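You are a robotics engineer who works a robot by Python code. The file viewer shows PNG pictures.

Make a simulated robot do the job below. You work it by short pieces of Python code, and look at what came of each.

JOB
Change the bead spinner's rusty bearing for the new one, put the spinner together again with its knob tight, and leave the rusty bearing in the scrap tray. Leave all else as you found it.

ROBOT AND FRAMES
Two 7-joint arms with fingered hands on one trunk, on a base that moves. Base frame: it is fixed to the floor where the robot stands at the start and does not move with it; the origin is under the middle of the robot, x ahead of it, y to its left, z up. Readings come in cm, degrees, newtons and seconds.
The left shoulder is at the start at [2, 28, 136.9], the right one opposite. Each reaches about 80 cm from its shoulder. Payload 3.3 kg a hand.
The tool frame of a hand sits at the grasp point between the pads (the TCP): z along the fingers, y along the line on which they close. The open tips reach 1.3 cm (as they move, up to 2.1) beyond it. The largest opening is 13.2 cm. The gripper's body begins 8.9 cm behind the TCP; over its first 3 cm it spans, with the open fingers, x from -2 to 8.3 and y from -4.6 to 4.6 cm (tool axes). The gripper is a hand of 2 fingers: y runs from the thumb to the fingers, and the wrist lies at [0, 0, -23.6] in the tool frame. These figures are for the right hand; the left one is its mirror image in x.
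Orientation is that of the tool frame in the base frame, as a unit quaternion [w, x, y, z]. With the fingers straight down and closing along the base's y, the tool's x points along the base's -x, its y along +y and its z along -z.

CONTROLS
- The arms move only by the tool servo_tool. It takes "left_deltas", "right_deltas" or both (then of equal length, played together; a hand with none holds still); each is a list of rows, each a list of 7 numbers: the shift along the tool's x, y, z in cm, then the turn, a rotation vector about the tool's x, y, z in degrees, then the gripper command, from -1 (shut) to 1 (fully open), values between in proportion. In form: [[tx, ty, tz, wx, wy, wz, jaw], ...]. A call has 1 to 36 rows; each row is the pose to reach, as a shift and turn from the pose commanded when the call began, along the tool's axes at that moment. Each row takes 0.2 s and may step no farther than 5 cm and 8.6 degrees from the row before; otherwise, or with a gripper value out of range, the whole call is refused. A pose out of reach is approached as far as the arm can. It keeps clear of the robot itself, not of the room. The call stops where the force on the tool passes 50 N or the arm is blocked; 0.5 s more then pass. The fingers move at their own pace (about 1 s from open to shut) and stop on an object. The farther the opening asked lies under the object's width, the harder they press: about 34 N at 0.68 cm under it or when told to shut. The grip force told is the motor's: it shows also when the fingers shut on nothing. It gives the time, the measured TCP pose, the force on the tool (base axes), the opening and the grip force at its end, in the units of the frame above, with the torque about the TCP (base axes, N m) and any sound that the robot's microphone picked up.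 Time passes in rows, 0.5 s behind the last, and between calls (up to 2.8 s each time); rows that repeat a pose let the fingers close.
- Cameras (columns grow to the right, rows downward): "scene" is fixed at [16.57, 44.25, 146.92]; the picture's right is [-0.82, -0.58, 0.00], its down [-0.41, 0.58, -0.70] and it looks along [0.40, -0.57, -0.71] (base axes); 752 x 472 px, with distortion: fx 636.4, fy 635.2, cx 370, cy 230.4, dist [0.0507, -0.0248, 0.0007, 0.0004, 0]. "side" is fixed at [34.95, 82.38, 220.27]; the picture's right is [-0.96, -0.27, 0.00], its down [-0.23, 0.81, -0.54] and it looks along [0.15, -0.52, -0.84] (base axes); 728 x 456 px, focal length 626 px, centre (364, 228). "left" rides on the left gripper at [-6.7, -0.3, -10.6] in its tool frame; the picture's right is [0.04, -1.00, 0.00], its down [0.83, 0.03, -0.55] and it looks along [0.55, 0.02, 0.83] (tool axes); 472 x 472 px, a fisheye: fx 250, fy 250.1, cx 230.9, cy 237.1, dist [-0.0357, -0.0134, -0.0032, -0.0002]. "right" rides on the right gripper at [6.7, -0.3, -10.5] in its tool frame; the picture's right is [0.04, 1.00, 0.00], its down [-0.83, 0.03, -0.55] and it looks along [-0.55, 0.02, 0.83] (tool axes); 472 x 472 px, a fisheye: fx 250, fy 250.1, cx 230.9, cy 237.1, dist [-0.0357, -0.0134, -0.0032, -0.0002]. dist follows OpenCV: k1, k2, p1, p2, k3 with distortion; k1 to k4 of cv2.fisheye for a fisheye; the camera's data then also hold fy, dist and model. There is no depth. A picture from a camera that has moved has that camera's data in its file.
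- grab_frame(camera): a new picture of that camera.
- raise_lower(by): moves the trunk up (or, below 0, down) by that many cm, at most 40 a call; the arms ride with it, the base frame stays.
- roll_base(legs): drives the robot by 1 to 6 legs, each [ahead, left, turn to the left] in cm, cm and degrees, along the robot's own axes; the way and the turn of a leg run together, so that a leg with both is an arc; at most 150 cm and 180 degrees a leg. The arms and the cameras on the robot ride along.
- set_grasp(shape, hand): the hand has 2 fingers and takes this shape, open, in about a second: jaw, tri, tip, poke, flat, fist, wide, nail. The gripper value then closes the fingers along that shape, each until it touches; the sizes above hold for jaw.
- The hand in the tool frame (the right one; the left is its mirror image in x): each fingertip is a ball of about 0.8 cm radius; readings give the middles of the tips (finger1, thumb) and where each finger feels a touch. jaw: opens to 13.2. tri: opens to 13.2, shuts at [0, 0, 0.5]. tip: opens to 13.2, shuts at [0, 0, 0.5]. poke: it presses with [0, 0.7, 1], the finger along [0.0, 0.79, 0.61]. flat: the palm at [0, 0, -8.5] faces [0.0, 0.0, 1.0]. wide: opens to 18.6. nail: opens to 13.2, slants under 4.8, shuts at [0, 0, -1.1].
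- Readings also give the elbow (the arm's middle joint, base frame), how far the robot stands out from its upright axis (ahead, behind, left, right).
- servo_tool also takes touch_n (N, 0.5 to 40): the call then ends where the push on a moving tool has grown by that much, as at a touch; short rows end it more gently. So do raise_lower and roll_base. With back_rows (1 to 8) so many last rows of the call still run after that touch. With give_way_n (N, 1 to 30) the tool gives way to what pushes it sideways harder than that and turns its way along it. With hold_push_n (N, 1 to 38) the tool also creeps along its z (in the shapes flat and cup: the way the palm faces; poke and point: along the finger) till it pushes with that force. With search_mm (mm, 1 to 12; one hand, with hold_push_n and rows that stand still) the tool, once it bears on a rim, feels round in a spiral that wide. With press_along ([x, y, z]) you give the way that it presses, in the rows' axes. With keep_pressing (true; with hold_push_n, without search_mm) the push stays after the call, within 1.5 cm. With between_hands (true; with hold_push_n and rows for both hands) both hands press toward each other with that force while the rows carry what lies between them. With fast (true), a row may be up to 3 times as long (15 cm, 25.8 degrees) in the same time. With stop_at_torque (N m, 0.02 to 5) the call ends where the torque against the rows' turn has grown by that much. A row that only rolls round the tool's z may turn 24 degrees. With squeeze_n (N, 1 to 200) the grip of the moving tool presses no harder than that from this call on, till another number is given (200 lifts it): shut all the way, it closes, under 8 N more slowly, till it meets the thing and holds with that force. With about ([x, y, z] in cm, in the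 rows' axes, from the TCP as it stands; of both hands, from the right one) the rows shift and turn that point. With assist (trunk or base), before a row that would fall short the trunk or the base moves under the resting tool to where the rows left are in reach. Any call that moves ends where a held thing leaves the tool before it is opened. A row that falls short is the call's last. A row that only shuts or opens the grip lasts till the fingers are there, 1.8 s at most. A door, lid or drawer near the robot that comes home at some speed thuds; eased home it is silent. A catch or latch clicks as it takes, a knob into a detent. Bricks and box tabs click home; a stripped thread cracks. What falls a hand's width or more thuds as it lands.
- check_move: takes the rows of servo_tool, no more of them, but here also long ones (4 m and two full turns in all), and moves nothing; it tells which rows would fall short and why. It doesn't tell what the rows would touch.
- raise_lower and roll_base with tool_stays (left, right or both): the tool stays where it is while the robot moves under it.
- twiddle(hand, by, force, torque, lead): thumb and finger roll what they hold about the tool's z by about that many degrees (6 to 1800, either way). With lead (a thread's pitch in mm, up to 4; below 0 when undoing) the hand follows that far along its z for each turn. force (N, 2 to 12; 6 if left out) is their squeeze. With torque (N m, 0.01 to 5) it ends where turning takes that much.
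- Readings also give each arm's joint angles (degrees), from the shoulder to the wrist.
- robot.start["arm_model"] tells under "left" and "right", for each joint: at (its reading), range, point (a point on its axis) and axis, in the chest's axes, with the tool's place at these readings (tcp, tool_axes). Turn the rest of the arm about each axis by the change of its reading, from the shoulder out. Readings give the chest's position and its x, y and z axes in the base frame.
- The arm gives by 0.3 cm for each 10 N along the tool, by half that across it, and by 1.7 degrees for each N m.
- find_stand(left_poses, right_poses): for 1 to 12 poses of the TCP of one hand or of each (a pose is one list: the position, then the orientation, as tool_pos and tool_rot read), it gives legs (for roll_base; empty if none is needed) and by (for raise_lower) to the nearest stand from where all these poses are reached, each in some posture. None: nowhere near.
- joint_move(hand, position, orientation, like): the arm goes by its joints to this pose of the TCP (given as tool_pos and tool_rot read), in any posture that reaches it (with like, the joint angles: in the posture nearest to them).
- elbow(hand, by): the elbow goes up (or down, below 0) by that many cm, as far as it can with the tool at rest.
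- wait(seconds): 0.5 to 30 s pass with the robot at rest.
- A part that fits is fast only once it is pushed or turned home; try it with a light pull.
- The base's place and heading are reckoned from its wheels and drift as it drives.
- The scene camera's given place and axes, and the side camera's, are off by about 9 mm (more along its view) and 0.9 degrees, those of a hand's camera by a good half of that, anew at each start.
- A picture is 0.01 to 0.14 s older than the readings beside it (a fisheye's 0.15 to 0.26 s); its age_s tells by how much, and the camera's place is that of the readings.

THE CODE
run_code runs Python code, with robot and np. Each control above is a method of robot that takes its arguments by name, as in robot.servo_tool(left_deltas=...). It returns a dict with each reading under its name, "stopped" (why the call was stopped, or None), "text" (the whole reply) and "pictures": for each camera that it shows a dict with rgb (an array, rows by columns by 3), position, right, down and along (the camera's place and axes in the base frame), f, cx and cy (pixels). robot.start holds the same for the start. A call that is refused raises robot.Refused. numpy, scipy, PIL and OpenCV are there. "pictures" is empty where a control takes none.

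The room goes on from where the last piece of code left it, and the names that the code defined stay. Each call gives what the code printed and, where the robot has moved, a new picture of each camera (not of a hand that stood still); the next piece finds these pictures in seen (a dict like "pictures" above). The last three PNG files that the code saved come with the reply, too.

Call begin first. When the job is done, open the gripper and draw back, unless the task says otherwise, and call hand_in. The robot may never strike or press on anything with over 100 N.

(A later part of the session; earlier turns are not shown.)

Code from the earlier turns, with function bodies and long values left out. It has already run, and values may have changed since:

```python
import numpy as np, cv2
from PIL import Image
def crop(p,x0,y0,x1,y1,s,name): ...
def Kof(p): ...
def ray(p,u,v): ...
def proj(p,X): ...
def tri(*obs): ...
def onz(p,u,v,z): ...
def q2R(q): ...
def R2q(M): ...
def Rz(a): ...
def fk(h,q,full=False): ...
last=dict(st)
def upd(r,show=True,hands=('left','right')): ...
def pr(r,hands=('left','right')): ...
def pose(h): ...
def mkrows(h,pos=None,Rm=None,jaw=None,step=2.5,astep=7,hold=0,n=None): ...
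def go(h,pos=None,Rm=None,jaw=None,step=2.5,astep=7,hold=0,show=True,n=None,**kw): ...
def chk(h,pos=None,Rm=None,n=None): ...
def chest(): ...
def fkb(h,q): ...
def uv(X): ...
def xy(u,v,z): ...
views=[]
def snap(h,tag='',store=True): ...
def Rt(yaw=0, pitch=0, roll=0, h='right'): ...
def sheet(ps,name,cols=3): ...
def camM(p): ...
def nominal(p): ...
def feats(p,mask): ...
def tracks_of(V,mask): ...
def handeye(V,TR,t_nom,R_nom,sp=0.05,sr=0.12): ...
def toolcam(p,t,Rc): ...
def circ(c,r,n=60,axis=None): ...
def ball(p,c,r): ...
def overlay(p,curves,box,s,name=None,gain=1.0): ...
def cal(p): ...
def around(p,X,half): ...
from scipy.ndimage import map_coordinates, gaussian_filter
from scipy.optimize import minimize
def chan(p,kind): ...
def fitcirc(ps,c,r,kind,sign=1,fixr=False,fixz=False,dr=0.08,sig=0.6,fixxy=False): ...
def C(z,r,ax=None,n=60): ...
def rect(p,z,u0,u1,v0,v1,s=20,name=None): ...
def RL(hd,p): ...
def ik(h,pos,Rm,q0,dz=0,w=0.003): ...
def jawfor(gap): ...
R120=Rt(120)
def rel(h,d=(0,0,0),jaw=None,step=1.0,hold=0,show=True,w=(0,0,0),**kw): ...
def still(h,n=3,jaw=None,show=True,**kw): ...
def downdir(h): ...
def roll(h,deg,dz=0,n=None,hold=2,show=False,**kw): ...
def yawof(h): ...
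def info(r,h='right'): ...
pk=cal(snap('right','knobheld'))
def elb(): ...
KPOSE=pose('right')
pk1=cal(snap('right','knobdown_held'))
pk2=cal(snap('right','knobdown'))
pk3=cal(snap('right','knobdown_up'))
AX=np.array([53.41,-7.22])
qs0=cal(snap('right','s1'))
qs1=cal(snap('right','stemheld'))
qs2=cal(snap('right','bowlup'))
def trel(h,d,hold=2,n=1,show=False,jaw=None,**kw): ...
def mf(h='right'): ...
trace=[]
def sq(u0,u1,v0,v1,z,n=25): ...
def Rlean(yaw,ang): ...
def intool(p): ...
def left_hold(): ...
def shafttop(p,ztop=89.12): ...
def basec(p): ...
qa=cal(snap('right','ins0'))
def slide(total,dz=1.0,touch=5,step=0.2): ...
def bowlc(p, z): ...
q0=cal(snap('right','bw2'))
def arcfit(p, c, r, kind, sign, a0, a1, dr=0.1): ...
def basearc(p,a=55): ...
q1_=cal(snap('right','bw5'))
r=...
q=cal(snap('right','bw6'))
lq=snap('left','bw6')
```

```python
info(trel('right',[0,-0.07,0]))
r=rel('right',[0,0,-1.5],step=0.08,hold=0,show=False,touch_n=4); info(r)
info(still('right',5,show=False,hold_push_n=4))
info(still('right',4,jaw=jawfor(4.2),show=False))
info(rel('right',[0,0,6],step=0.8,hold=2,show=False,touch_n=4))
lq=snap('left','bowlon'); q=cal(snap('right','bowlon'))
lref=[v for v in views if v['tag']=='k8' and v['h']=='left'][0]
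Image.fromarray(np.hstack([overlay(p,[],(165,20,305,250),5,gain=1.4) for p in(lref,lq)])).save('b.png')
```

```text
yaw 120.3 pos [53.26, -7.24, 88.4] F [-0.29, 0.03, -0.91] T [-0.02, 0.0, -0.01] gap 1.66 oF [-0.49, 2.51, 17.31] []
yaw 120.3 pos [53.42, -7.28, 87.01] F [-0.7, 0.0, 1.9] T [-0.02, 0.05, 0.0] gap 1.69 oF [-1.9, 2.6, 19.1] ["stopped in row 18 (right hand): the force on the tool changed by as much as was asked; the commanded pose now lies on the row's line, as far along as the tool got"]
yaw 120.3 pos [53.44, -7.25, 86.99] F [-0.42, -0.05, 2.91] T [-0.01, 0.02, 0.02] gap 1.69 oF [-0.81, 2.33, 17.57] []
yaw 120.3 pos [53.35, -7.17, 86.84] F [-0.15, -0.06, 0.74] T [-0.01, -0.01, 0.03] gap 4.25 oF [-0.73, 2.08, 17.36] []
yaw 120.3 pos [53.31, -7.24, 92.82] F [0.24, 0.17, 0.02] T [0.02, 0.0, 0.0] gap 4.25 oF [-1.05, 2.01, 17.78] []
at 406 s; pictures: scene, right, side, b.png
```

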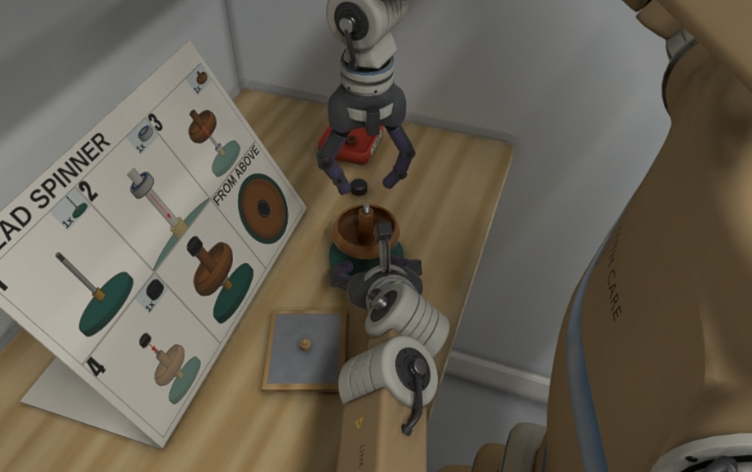

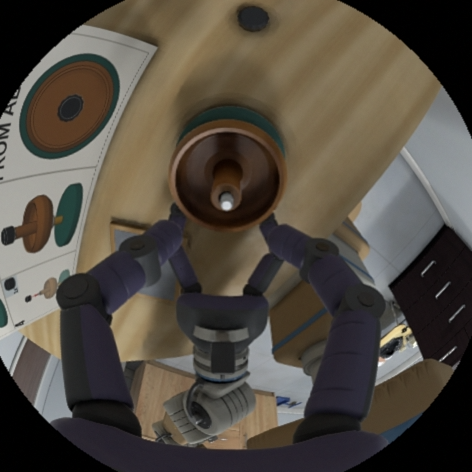

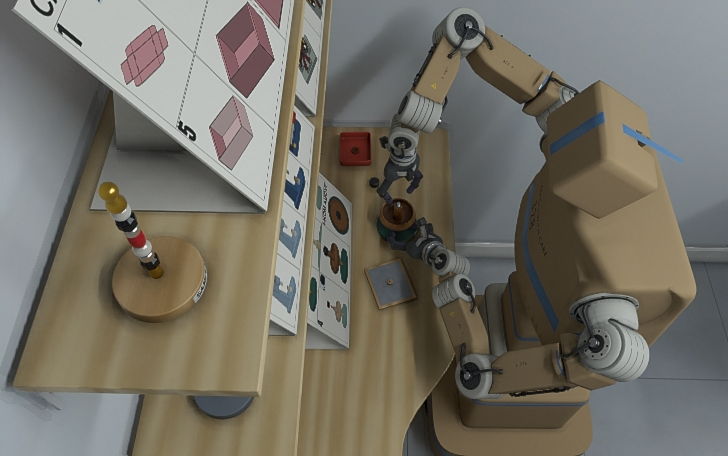

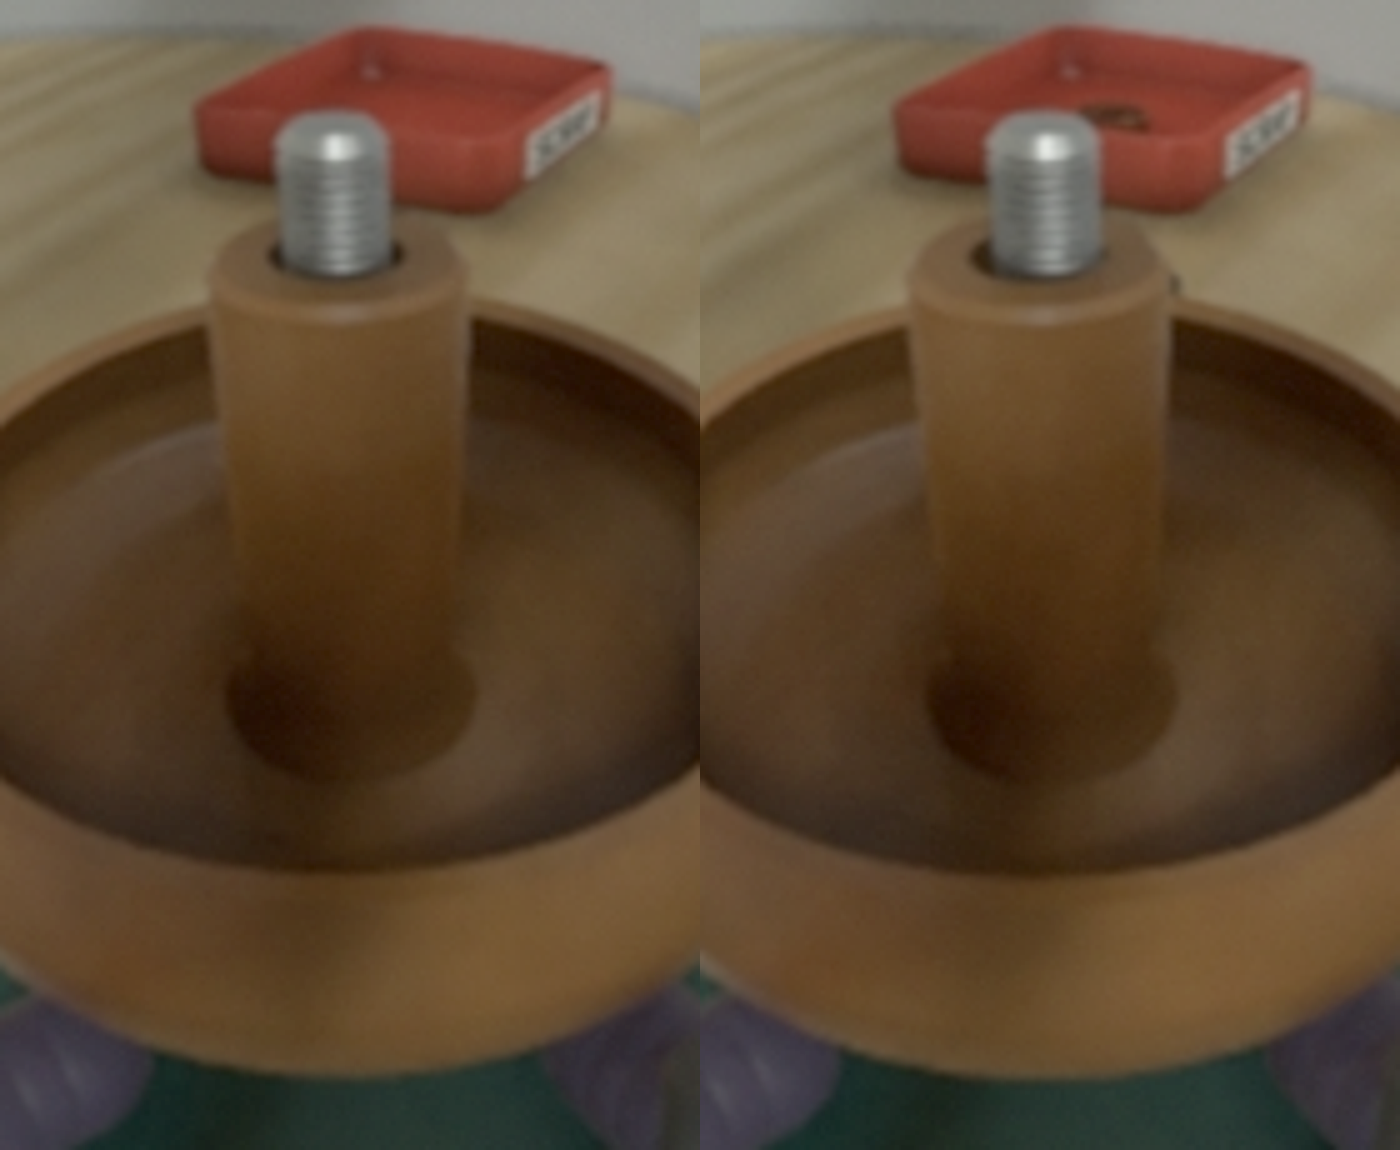

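```python
def knobc(p,z): 
    return fitcirc([intool(p)],[0,0,z],1.12,'gray',1,fixz=True,dr=0.06)
ZK=78.25+1.65
print('refs',knobc(pk,79.53-ZK),knobc(pk1,79.53-ZK),knobc(pk2,79.53-ZK),knobc(pk3,83.5-ZK))
info(go('right',[*KPOSE[0][:2],91],R120,step=1.5,show=False)); print(elb())
info(go('right',[*KPOSE[0][:2]+[0.1,0],83.5],R120,step=1.2,hold=3,show=False)); print(elb())
q=cal(snap('right','kn0')); c,rr,_=knobc(q,q['tp'][2]-ZK); print(c,rr)
info(rel('right',q['tR']@[c[0],c[1],0]+[0,0,79.95-q['tp'][2]],step=0.5,hold=3,show=False,touch_n=3))
q=cal(snap('right','kn1')); print(knobc(q,q['tp'][2]-ZK))
Image.fromarray(np.hstack([overlay(p,[],(165,170,285,290),6,gain=1.4) for p in(pk2,q)])).save('a.png')
```

```text
refs (array([-0.185,  0.067, -0.37 ]), 1.111, np.float64(0.3543)) (array([-0.168,  0.07 , -0.37 ]), 1.099, np.float64(0.297)) (array([-0.113,  0.05 , -0.37 ]), 1.092, np.float64(0.2328)) (array([-0.208,  0.107,  3.6  ]), 1.095, np.float64(0.1901))
yaw 119.8 pos [63.12, -18.8, 91.19] F [0.1, 0.6, 0.3] T [0.03, -0.01, -0.03] gap 4.25 oF [-1.4, 3.4, 17.5] []
[ 36.3 -42.8 126.6]
yaw 119.7 pos [62.85, -19.12, 83.31] F [0.12, 0.12, -0.12] T [0.03, -0.01, 0.02] gap 4.25 oF [-1.57, 2.71, 18.49] []
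[ 37.8 -43.7 121.4]
[-0.37   0.371  3.41 ] 1.743
yaw 119.9 pos [62.53, -19.0, 80.04] F [-0.15, 0.25, 0.16] T [-0.01, 0.02, -0.01] gap 4.25 oF [-1.02, 2.92, 17.89] []
(array([-0.003,  0.084,  0.14 ]), 1.696, np.float64(0.0418))
at 413 s; pictures: scene, right, side, a.png
```

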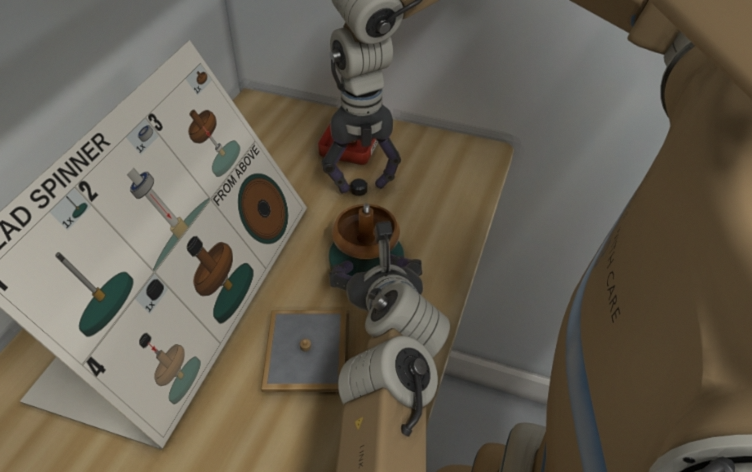

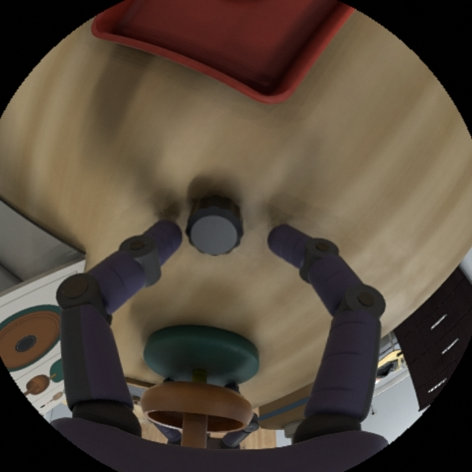

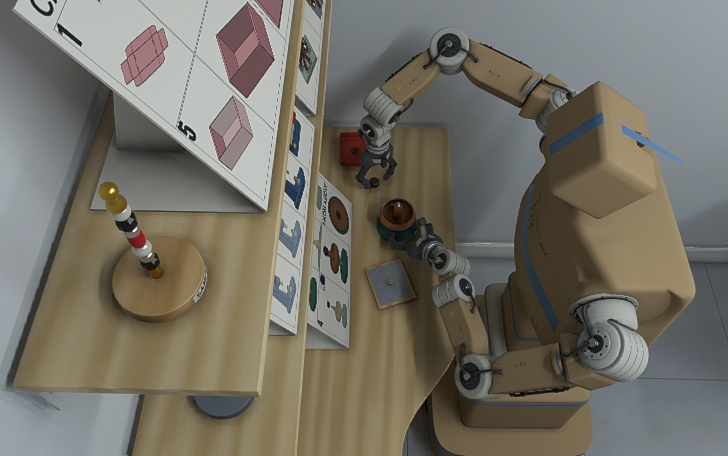

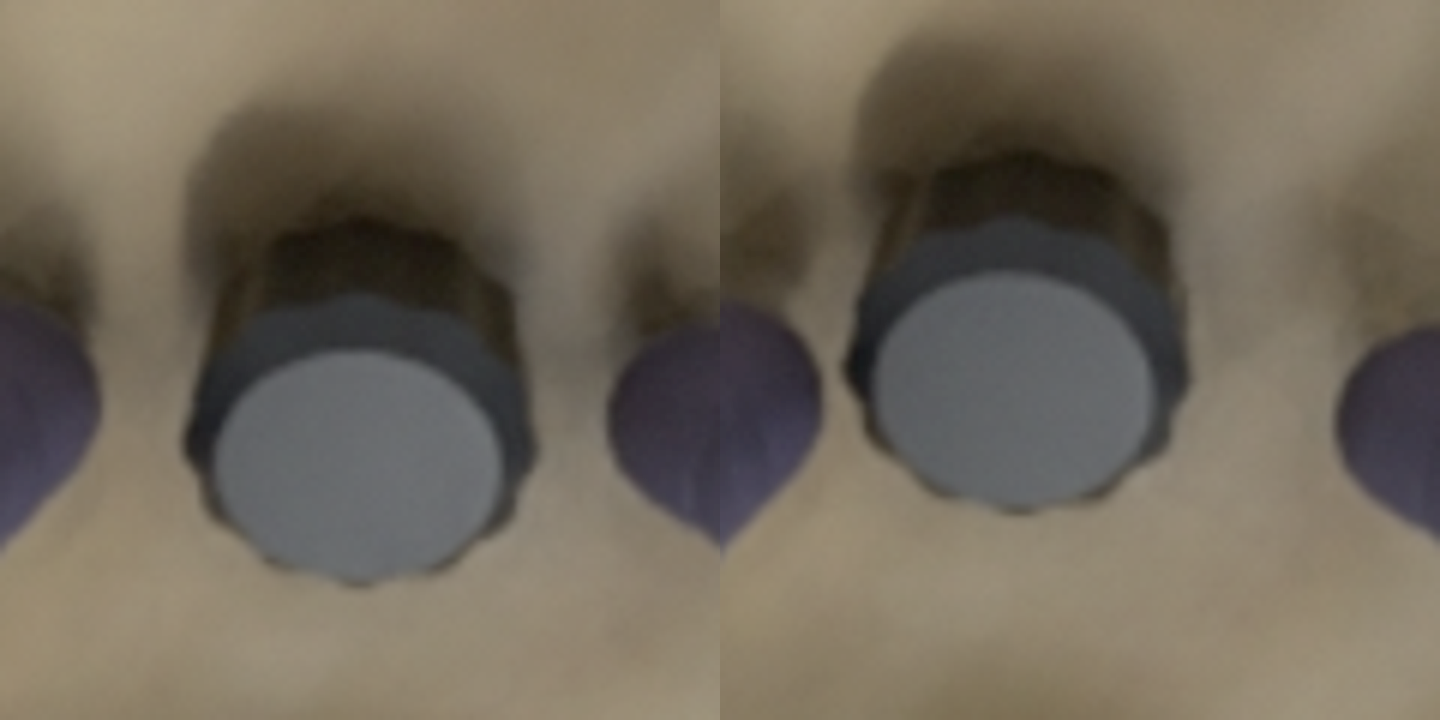

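```python
def knobc(p,z):
    tp=intool(p); im=gaussian_filter(chan(p,'gray'),0.6); best=None
    for x in np.arange(-0.9,0.91,0.1):
        for y in np.arange(-0.9,0.91,0.1):
            a=proj(tp,circ([x,y,z],1.02,40)); b=proj(tp,circ([x,y,z],1.18,40))
            s=np.mean(map_coordinates(im,a[:,::-1].T,order=1)-map_coordinates(im,b[:,::-1].T,order=1))
            if best is None or s>best[0]: best=(s,x,y)
    return fitcirc([tp],[best[1],best[2],z],1.1,'gray',1,fixz=True,fixr=True,dr=0.06)
c,_,s=knobc(q,q['tp'][2]-ZK); print(c,s)
assert s>0.12
info(trel('right',[c[0]+0.08,c[1]-0.02,0],n=2))
r=rel('right',[0,0,-0.8],step=0.06,touch_n=2,show=False); info(r)
info(rel('right',[0,0,0.08],hold=2,show=False))
q=cal(snap('right','kn2')); print(knobc(q,-0.3),knobc(pk2,-0.3))
Image.fromarray(np.hstack([overlay(p,[],(165,170,285,290),6,gain=1.4) for p in(pk2,q)])).save('a.png')
```

```text
[ 0.245 -0.493  0.14 ] 0.2159
yaw 119.9 pos [63.01, -18.84, 79.96] F [-0.02, -0.05, -0.15] T [0.01, -0.01, -0.04] gap 4.25 oF [-1.19, 2.69, 18.06] []
yaw 119.8 pos [63.13, -18.78, 79.31] F [0.4, 0.5, 0.5] T [-0.01, -0.07, -0.01] gap 4.25 oF [-2.3, 2.2, 17.8] ["stopped in row 13 (right hand): the force on the tool changed by as much as was asked; the commanded pose now lies on the row's line, as far along as the tool got"]
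yaw 119.8 pos [62.94, -18.75, 79.48] F [-0.17, -0.32, 0.1] T [-0.01, 0.0, 0.0] gap 4.25 oF [-1.23, 2.68, 17.89] []
(array([-0.043, -0.016, -0.3  ]), 1.1, np.float64(0.2771)) (array([-0.164,  0.049, -0.3  ]), 1.1, np.float64(0.2317))
at 417 s; pictures: scene, right, side, a.png
```

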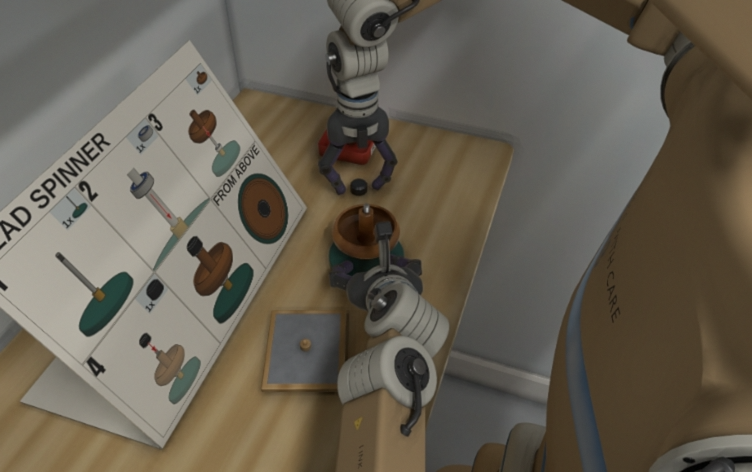

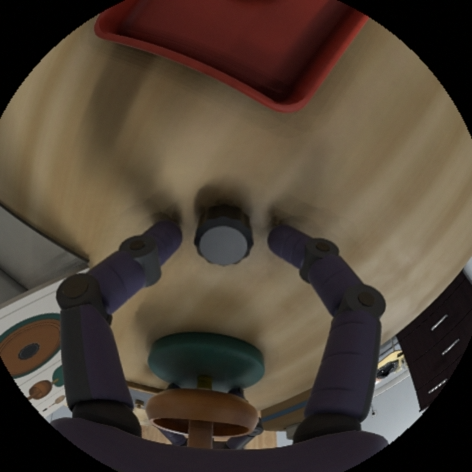

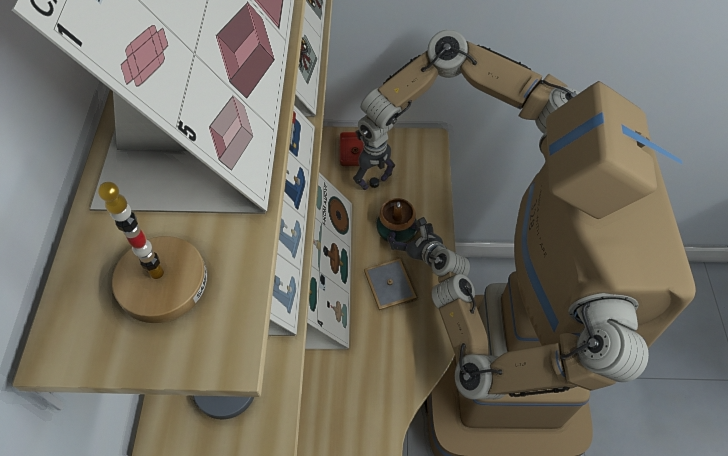

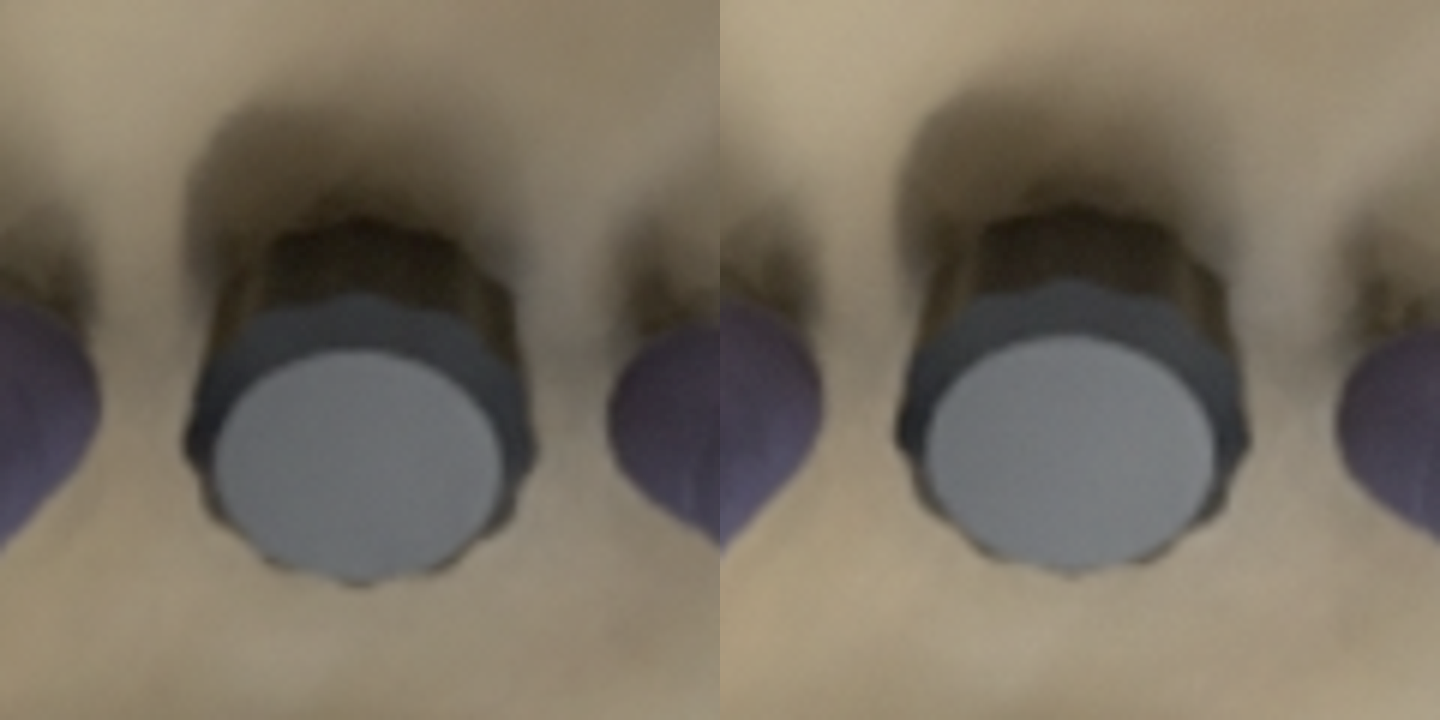

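```python
vk2=cal([v for v in views if v['tag']=='k2' and v['h']=='right'][0]); print('first grip',knobc(vk2,-0.3),basearc(vk2,35),'when off',knobc(pk,-0.3),basearc(pk,35))
info(trel('right',[0.04,0,0]))
info(still('right',6,jaw=-1,squeeze_n=18,show=False)); print(last['right_fingertips'],last.get('right_touch'))
q0=cal(snap('right','kn3'))
info(rel('right',[0,0,3],step=0.6,hold=1,show=False))
info(rel('right',[0,0,10.5],step=1.5,show=False)); print(elb())
info(go('right',[53.37,-7.25,93.6],R120,step=1.5,hold=3,show=False))
q=cal(snap('right','kn4')); print(knobc(q0,-0.3),knobc(q,-0.3),basearc(q,45),shafttop(q)[1].round(2))
vk8=cal([v for v in views if v['tag']=='k8' and v['h']=='right'][0]); print('ref k8',knobc(vk8,-0.3),basearc(vk8,45),shafttop(vk8)[1].round(2))
Image.fromarray(np.hstack([overlay(p,[],(165,150,285,290),6,gain=1.4) for p in(vk8,q)])).save('a.png')
```

```text
first grip (array([-0.077, -0.008, -0.3  ]), 1.1, np.float64(0.2697)) [-0.102  0.012] when off (array([-0.225,  0.066, -0.3  ]), 1.1, np.float64(0.3395)) [-0.029  0.032]
yaw 119.8 pos [62.95, -18.75, 79.5] F [0.04, 0.27, -0.04] T [0.02, 0.03, -0.01] gap 4.25 oF [-0.61, 2.91, 18.74] []
yaw 119.8 pos [63.0, -18.83, 79.51] F [-0.11, -0.03, 0.12] T [0.0, -0.01, 0.0] gap 2.31 oF [-1.27, 2.52, 18.07] []
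[[0.03, 1.94, 0.53], [-0.05, -1.86, 0.34]] [[0.01, 1.44, 0.51], [-0.05, -1.34, 0.48]]
yaw 119.8 pos [62.98, -18.92, 82.48] F [-0.3, 0.1, 0.3] T [0.0, -0.01, 0.01] gap 2.31 oF [-0.7, 2.7, 18.1] []
yaw 119.9 pos [63.04, -18.92, 93.03] F [0.5, 0.4, -0.8] T [0.01, 0.02, -0.03] gap 2.31 oF [-1.1, 1.5, 18.1] []
[ 36.3 -43.2 126.8]
yaw 119.9 pos [53.33, -7.12, 93.6] F [-0.23, 0.4, -0.02] T [0.0, 0.0, 0.0] gap 2.31 oF [-0.52, 1.77, 17.46] []
(array([-0.076,  0.1  , -0.3  ]), 1.1, np.float64(0.307)) (array([-0.091,  0.103, -0.3  ]), 1.1, np.float64(0.3873)) [0.123 0.092] [0.18 0.09 4.48]
ref k8 (array([-0.229,  0.069, -0.3  ]), 1.1, np.float64(0.3755)) [0.091 0.031] [0.1  0.03 4.75]
at 427 s; pictures: scene, right, side, a.png
```

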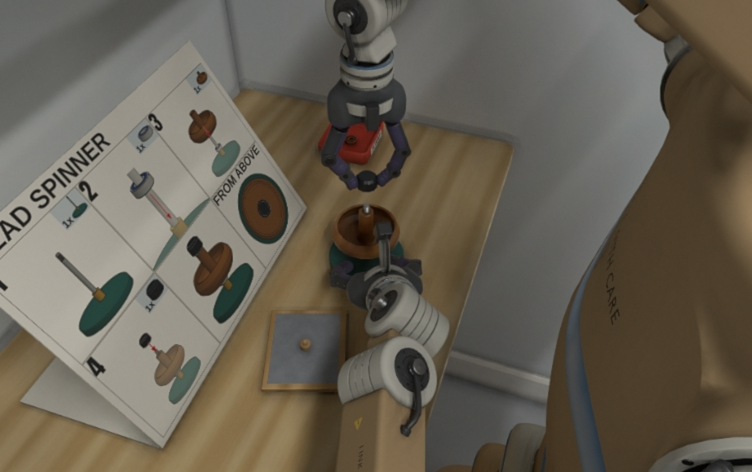

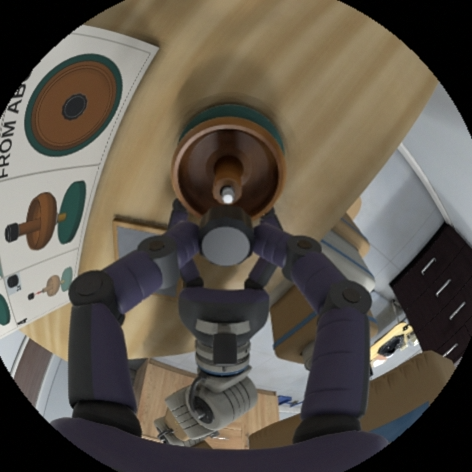

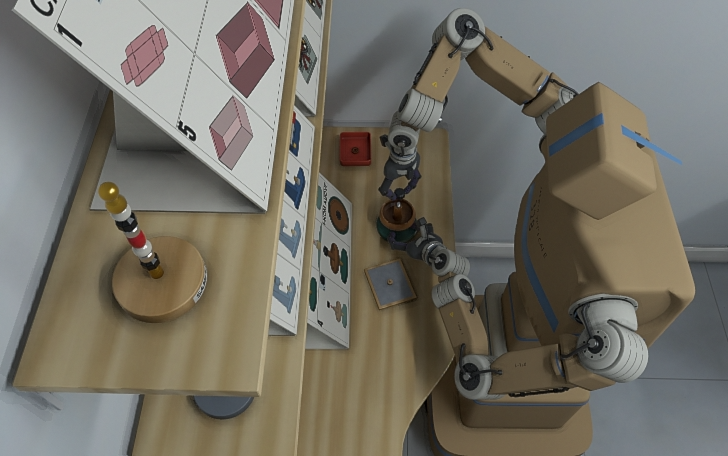

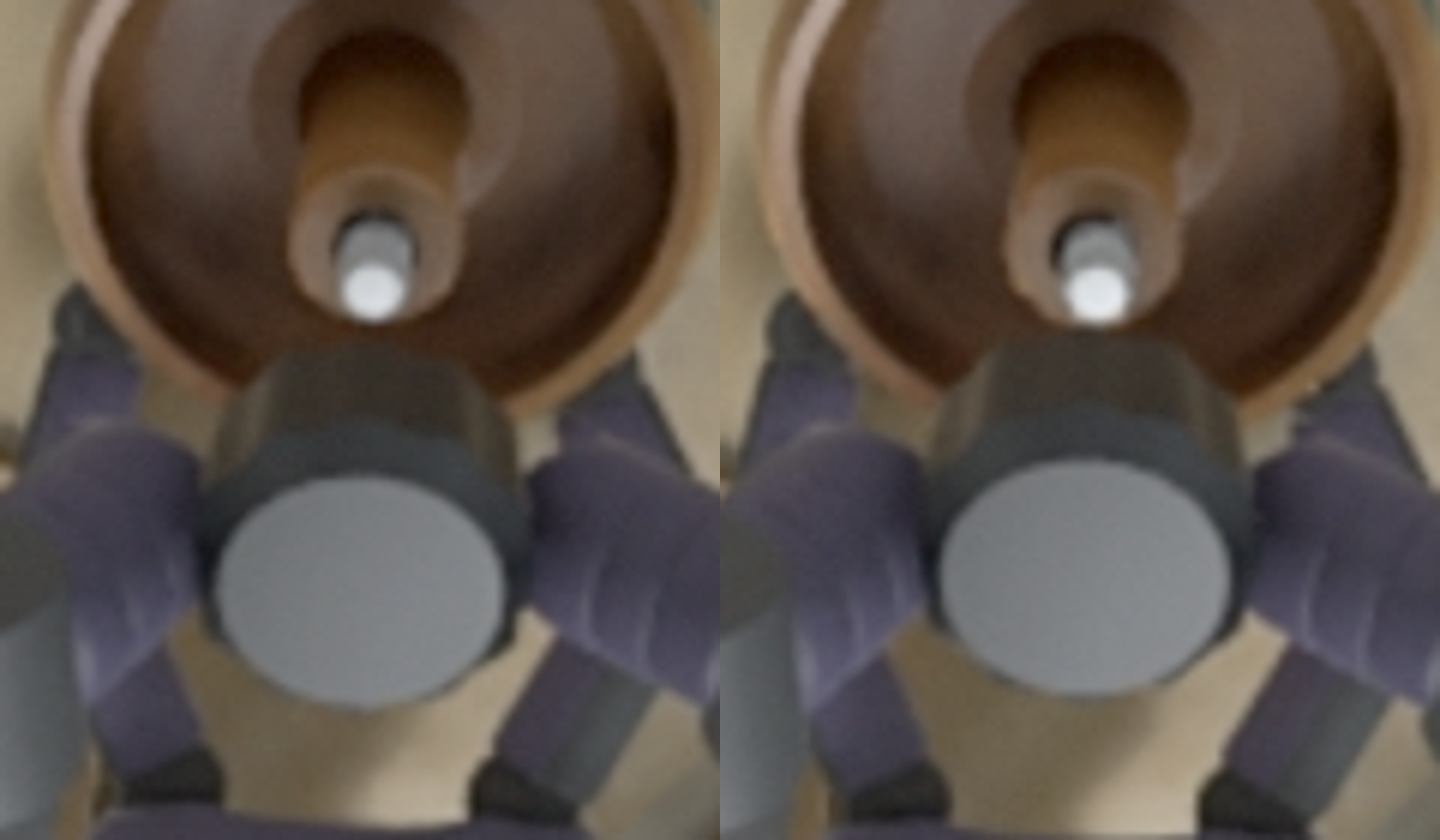

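```python
info(rel('right',q['tR']@[0.19,0,0]+[0,0,-2.6],step=0.5,hold=3,show=False,touch_n=3))
q=cal(snap('right','kn5')); lq=snap('left','kn5'); print(knobc(q,-0.3),basearc(q,40))
l7=[v for v in views if v['tag']=='k7' and v['h']=='left'][0]
Image.fromarray(np.hstack([overlay(p,[],(165,0,305,110),5,gain=1.4) for p in(l7,lq)])).save('b.png')
Image.fromarray(np.hstack([overlay(p,[],(165,100,285,290),5,gain=1.4) for p in(pk,q)])).save('a.png')
```

```text
yaw 119.9 pos [53.52, -7.22, 91.01] F [-0.2, -0.05, 0.09] T [-0.02, 0.03, 0.0] gap 2.31 oF [-0.9, 1.95, 17.72] []
(array([-0.09 ,  0.094, -0.3  ]), 1.1, np.float64(0.317)) [-0.106  0.089]
at 429 s; pictures: scene, right, side, b.png, a.png
```

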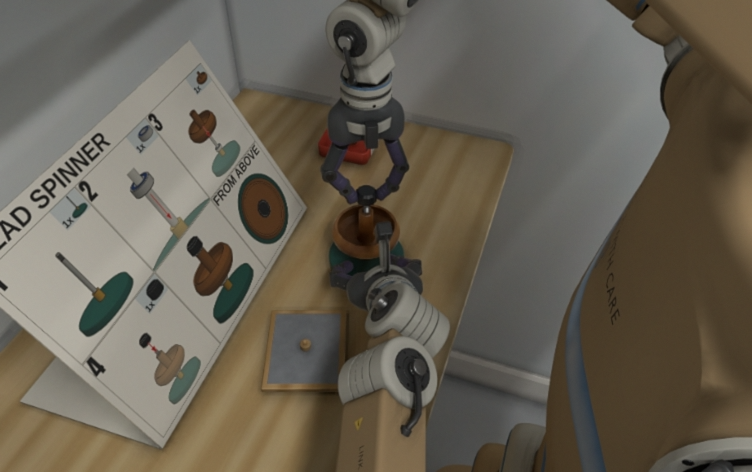

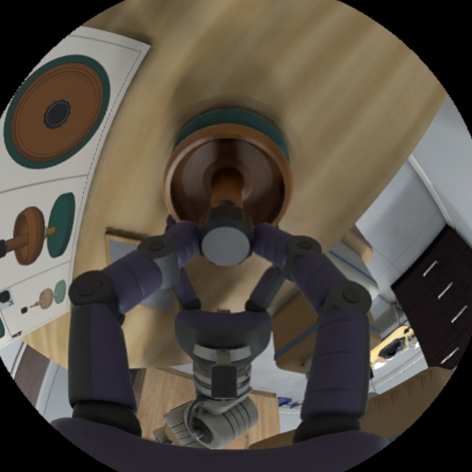

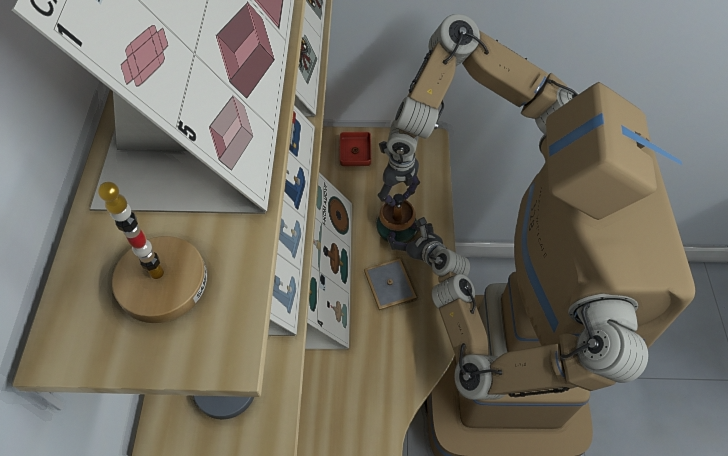

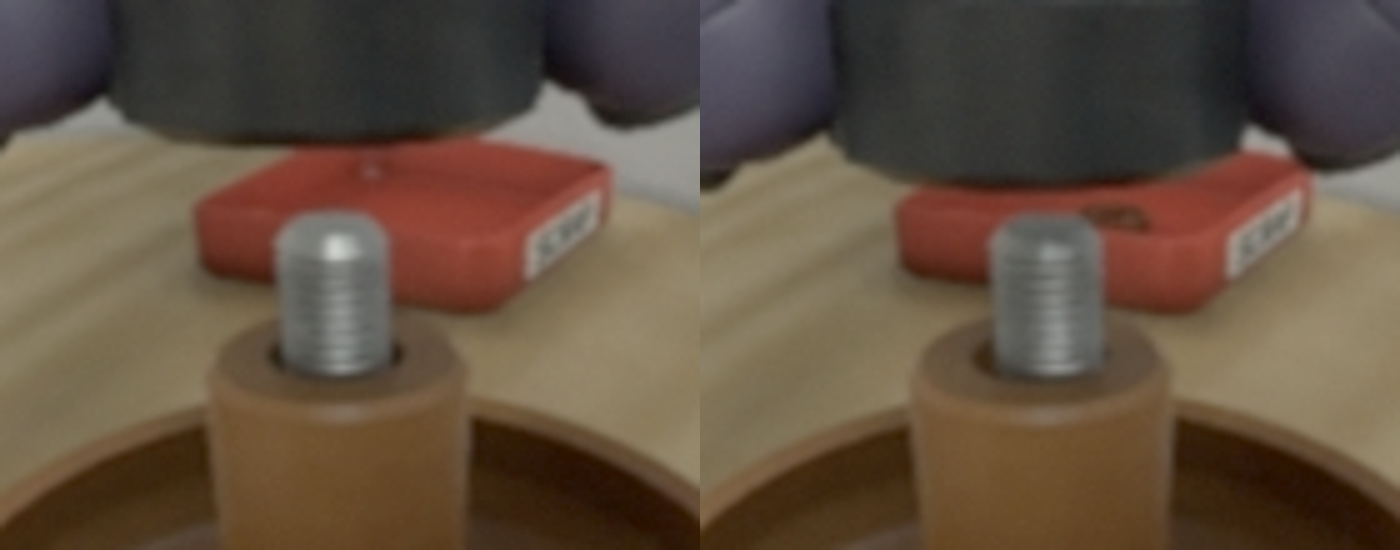

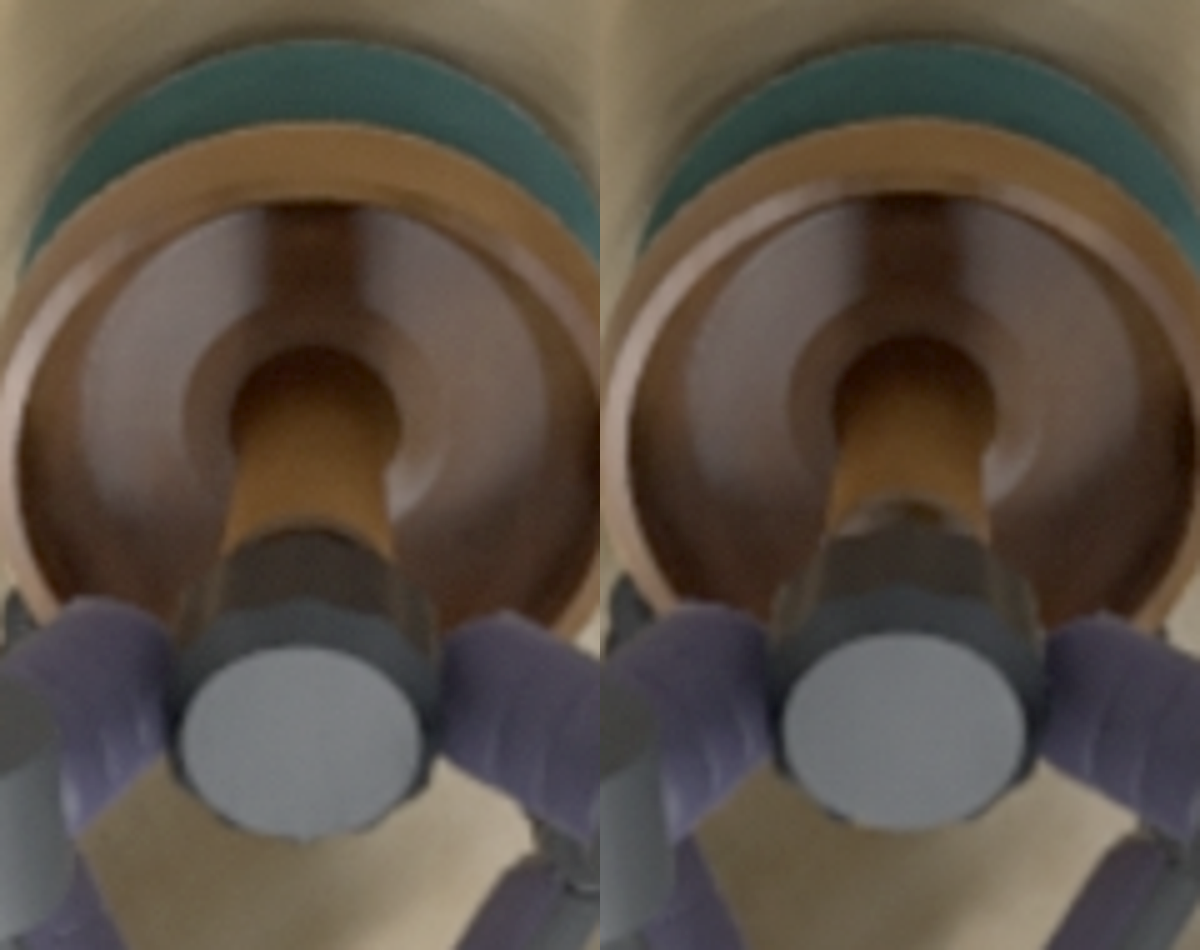

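```python
r=rel('right',[0,0,-1.7],step=0.07,hold=0,show=False,touch_n=2.5); info(r)
info(still('right',5,show=False,hold_push_n=3))
q=cal(snap('right','kn6')); lq=snap('left','kn6'); print(knobc(q,-0.3),basearc(q,35))
l60=[v for v in views if v['tag']=='k60' and v['h']=='left'][0]
Image.fromarray(np.hstack([overlay(p,[],(165,0,305,110),5,gain=1.4) for p in(l60,lq)])).save('b.png')
```

```text
yaw 119.9 pos [53.4, -7.4, 90.19] F [-1.3, -0.3, 2.6] T [0.01, 0.01, 0.01] gap 2.31 oF [-1.6, 0.7, 17.5] ["stopped in row 14 (right hand): the force on the tool changed by as much as was asked; the commanded pose now lies on the row's line, as far along as the tool got"]
yaw 119.9 pos [53.36, -7.36, 90.14] F [-1.11, 0.03, 2.21] T [-0.01, -0.01, 0.0] gap 2.31 oF [-0.83, 1.79, 17.33] []
(array([-0.056,  0.103, -0.3  ]), 1.1, np.float64(0.2826)) [-0.108  0.09 ]
at 433 s; pictures: scene, right, side, b.png
```

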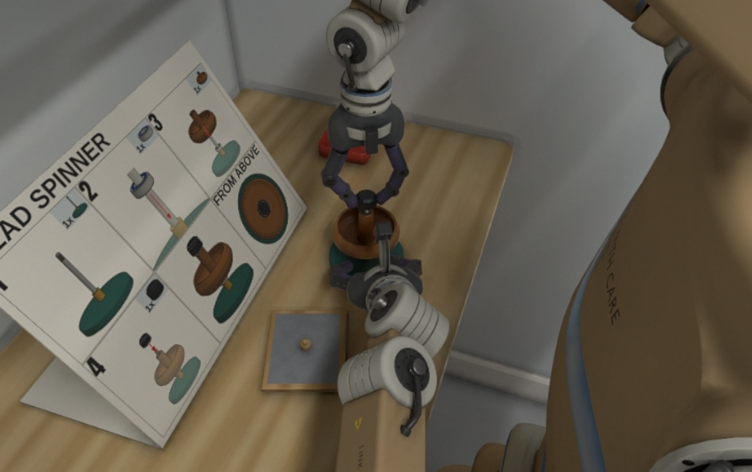

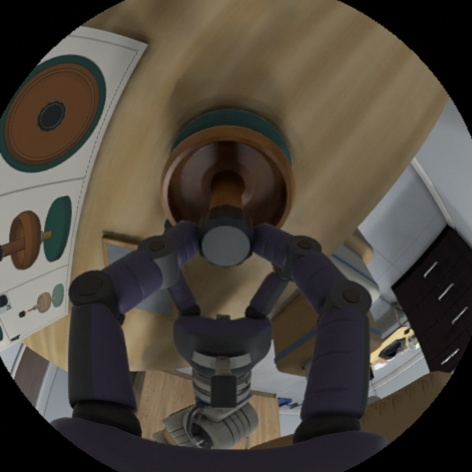

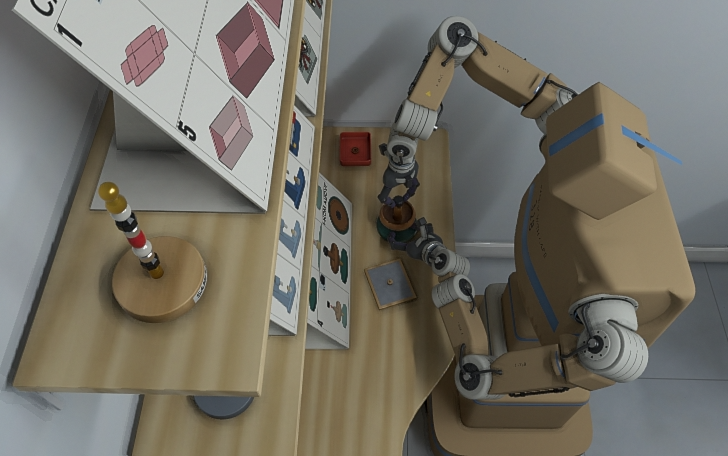

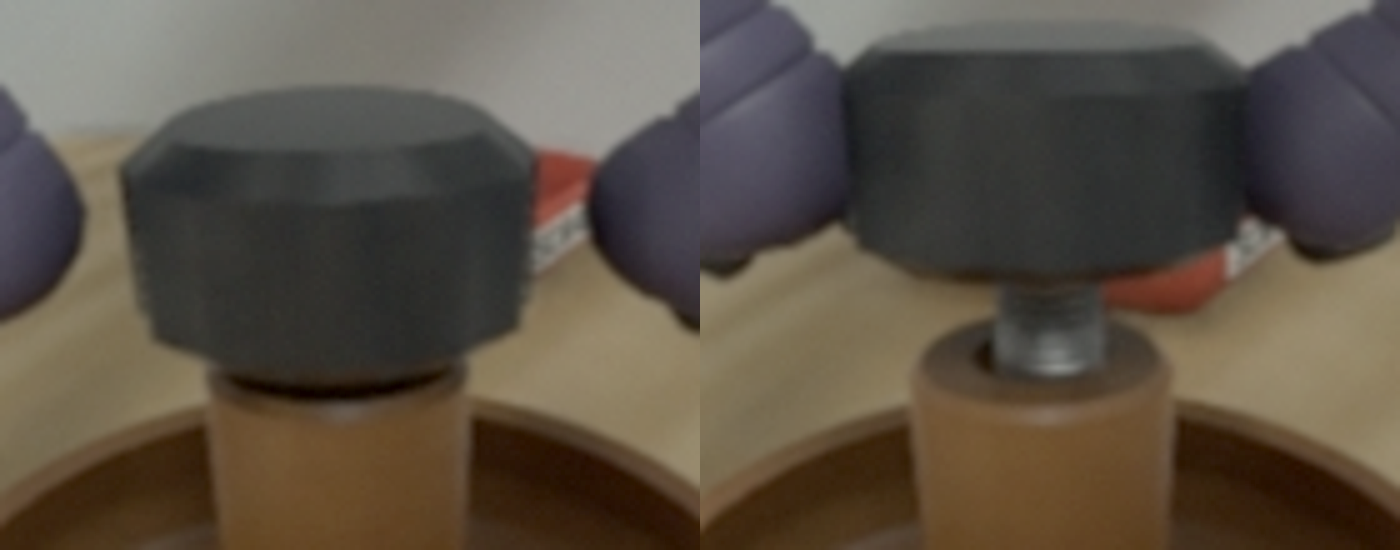

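```python
def tf(): return (pose('right')[1].T@mf()).round(2)
ims=[]
for d in([-0.07,0.05,0],[-0.06,0.03,0]):
    r=trel('right',d,hold=5,hold_push_n=2.5); info(r); print('tool F',tf())
    q=cal(snap('right','kn7')); lq=snap('left','kn7'); print(knobc(q,-0.3),basearc(q,35))
    ims.append(overlay(lq,[],(165,0,305,110),5,gain=1.4))
    if r['right_tool_pos'][2]<89.9: break
Image.fromarray(np.hstack(ims)).save('b.png')
```

```text
yaw 119.9 pos [53.36, -7.37, 90.14] F [-0.38, 0.06, 2.07] T [0.01, 0.0, 0.01] gap 2.31 oF [0.13, 1.31, 17.46] []
tool F [-0.31  0.22 -2.07]
(array([-0.057,  0.103, -0.3  ]), 1.1, np.float64(0.2652)) [-0.099  0.075]
yaw 119.9 pos [53.34, -7.21, 89.99] F [1.11, 1.17, 2.53] T [0.02, -0.02, 0.0] gap 2.31 oF [-1.05, 1.3, 17.33] []
tool F [-0.01 -1.61 -2.53]
(array([-0.07 ,  0.083, -0.3  ]), 1.1, np.float64(0.2679)) [-0.028  0.033]
at 436 s; pictures: scene, side, b.png
```

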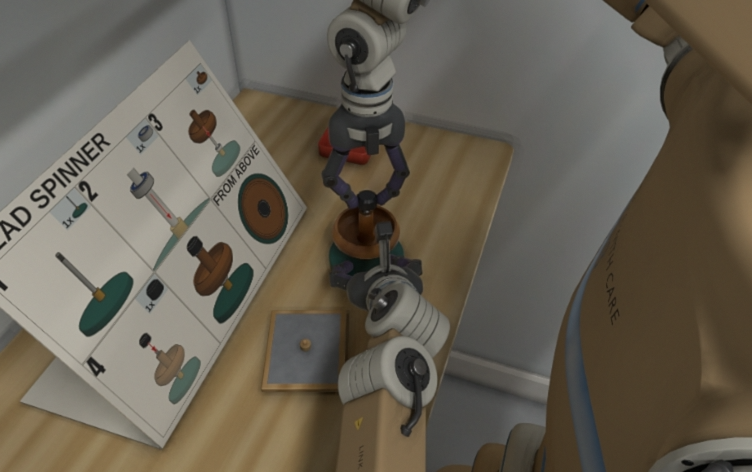

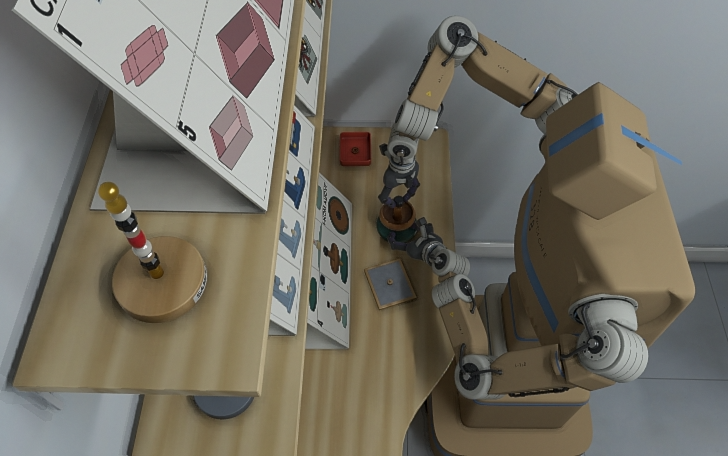

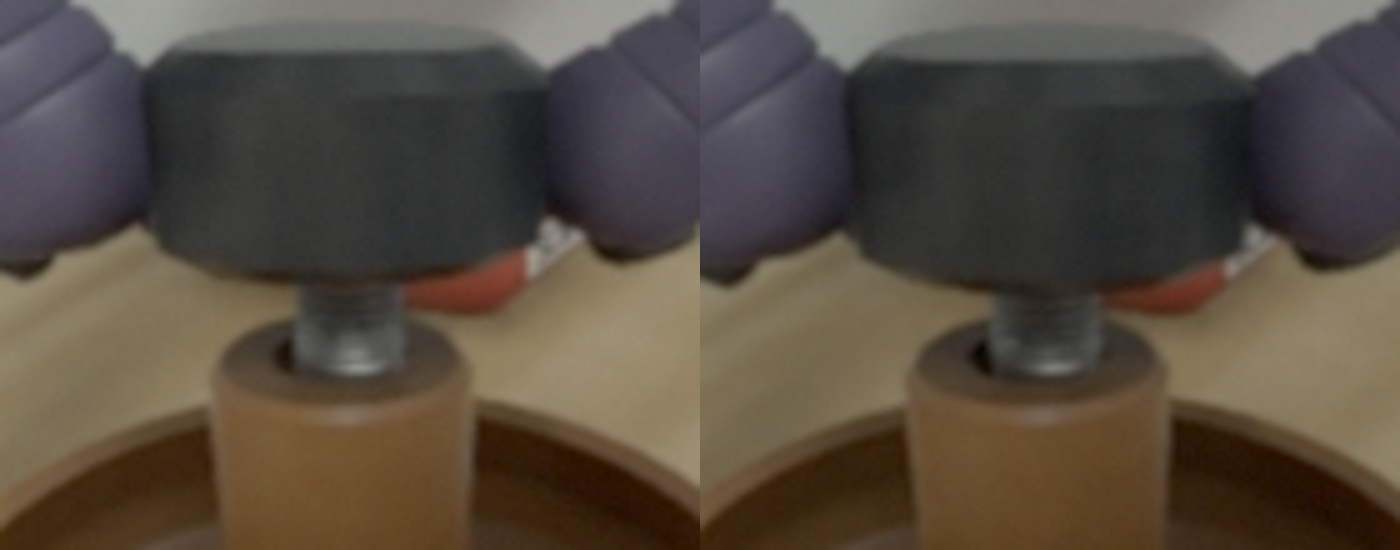

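```python
info(trel('right',[0,-0.025,0],hold=3,hold_push_n=3)); print(tf())
ims=[]
for a in(-25,-25):
    r=roll('right',a,n=8,hold=3,hold_push_n=4,about=[0,0.04,0]); info(r); print('tool F',tf())
    q=cal(snap('right','kn8')); lq=snap('left','kn8')
    ims.append(overlay(lq,[],(165,0,305,110),5,gain=1.4))
Image.fromarray(np.hstack(ims)).save('b.png')
```

```text
yaw 119.9 pos [53.34, -7.21, 89.99] F [1.19, 1.09, 2.49] T [0.01, -0.03, -0.03] gap 2.31 oF [-1.22, 1.21, 17.17] []
[ 0.1  -1.61 -2.49]
yaw 144.9 pos [53.29, -7.22, 89.54] F [-1.21, 1.83, 3.45] T [-0.02, 0.03, -0.23] gap 2.34 oF [-0.61, 0.51, 17.78] []
tool F [-1.74 -1.34 -3.45]
yaw 169.7 pos [53.27, -7.31, 89.49] F [-3.69, 1.13, 3.74] T [0.02, 0.03, -0.28] gap 2.34 oF [-0.02, 1.07, 16.85] []
tool F [-3.55 -1.49 -3.75]
at 442 s; pictures: scene, right, side, b.png
```

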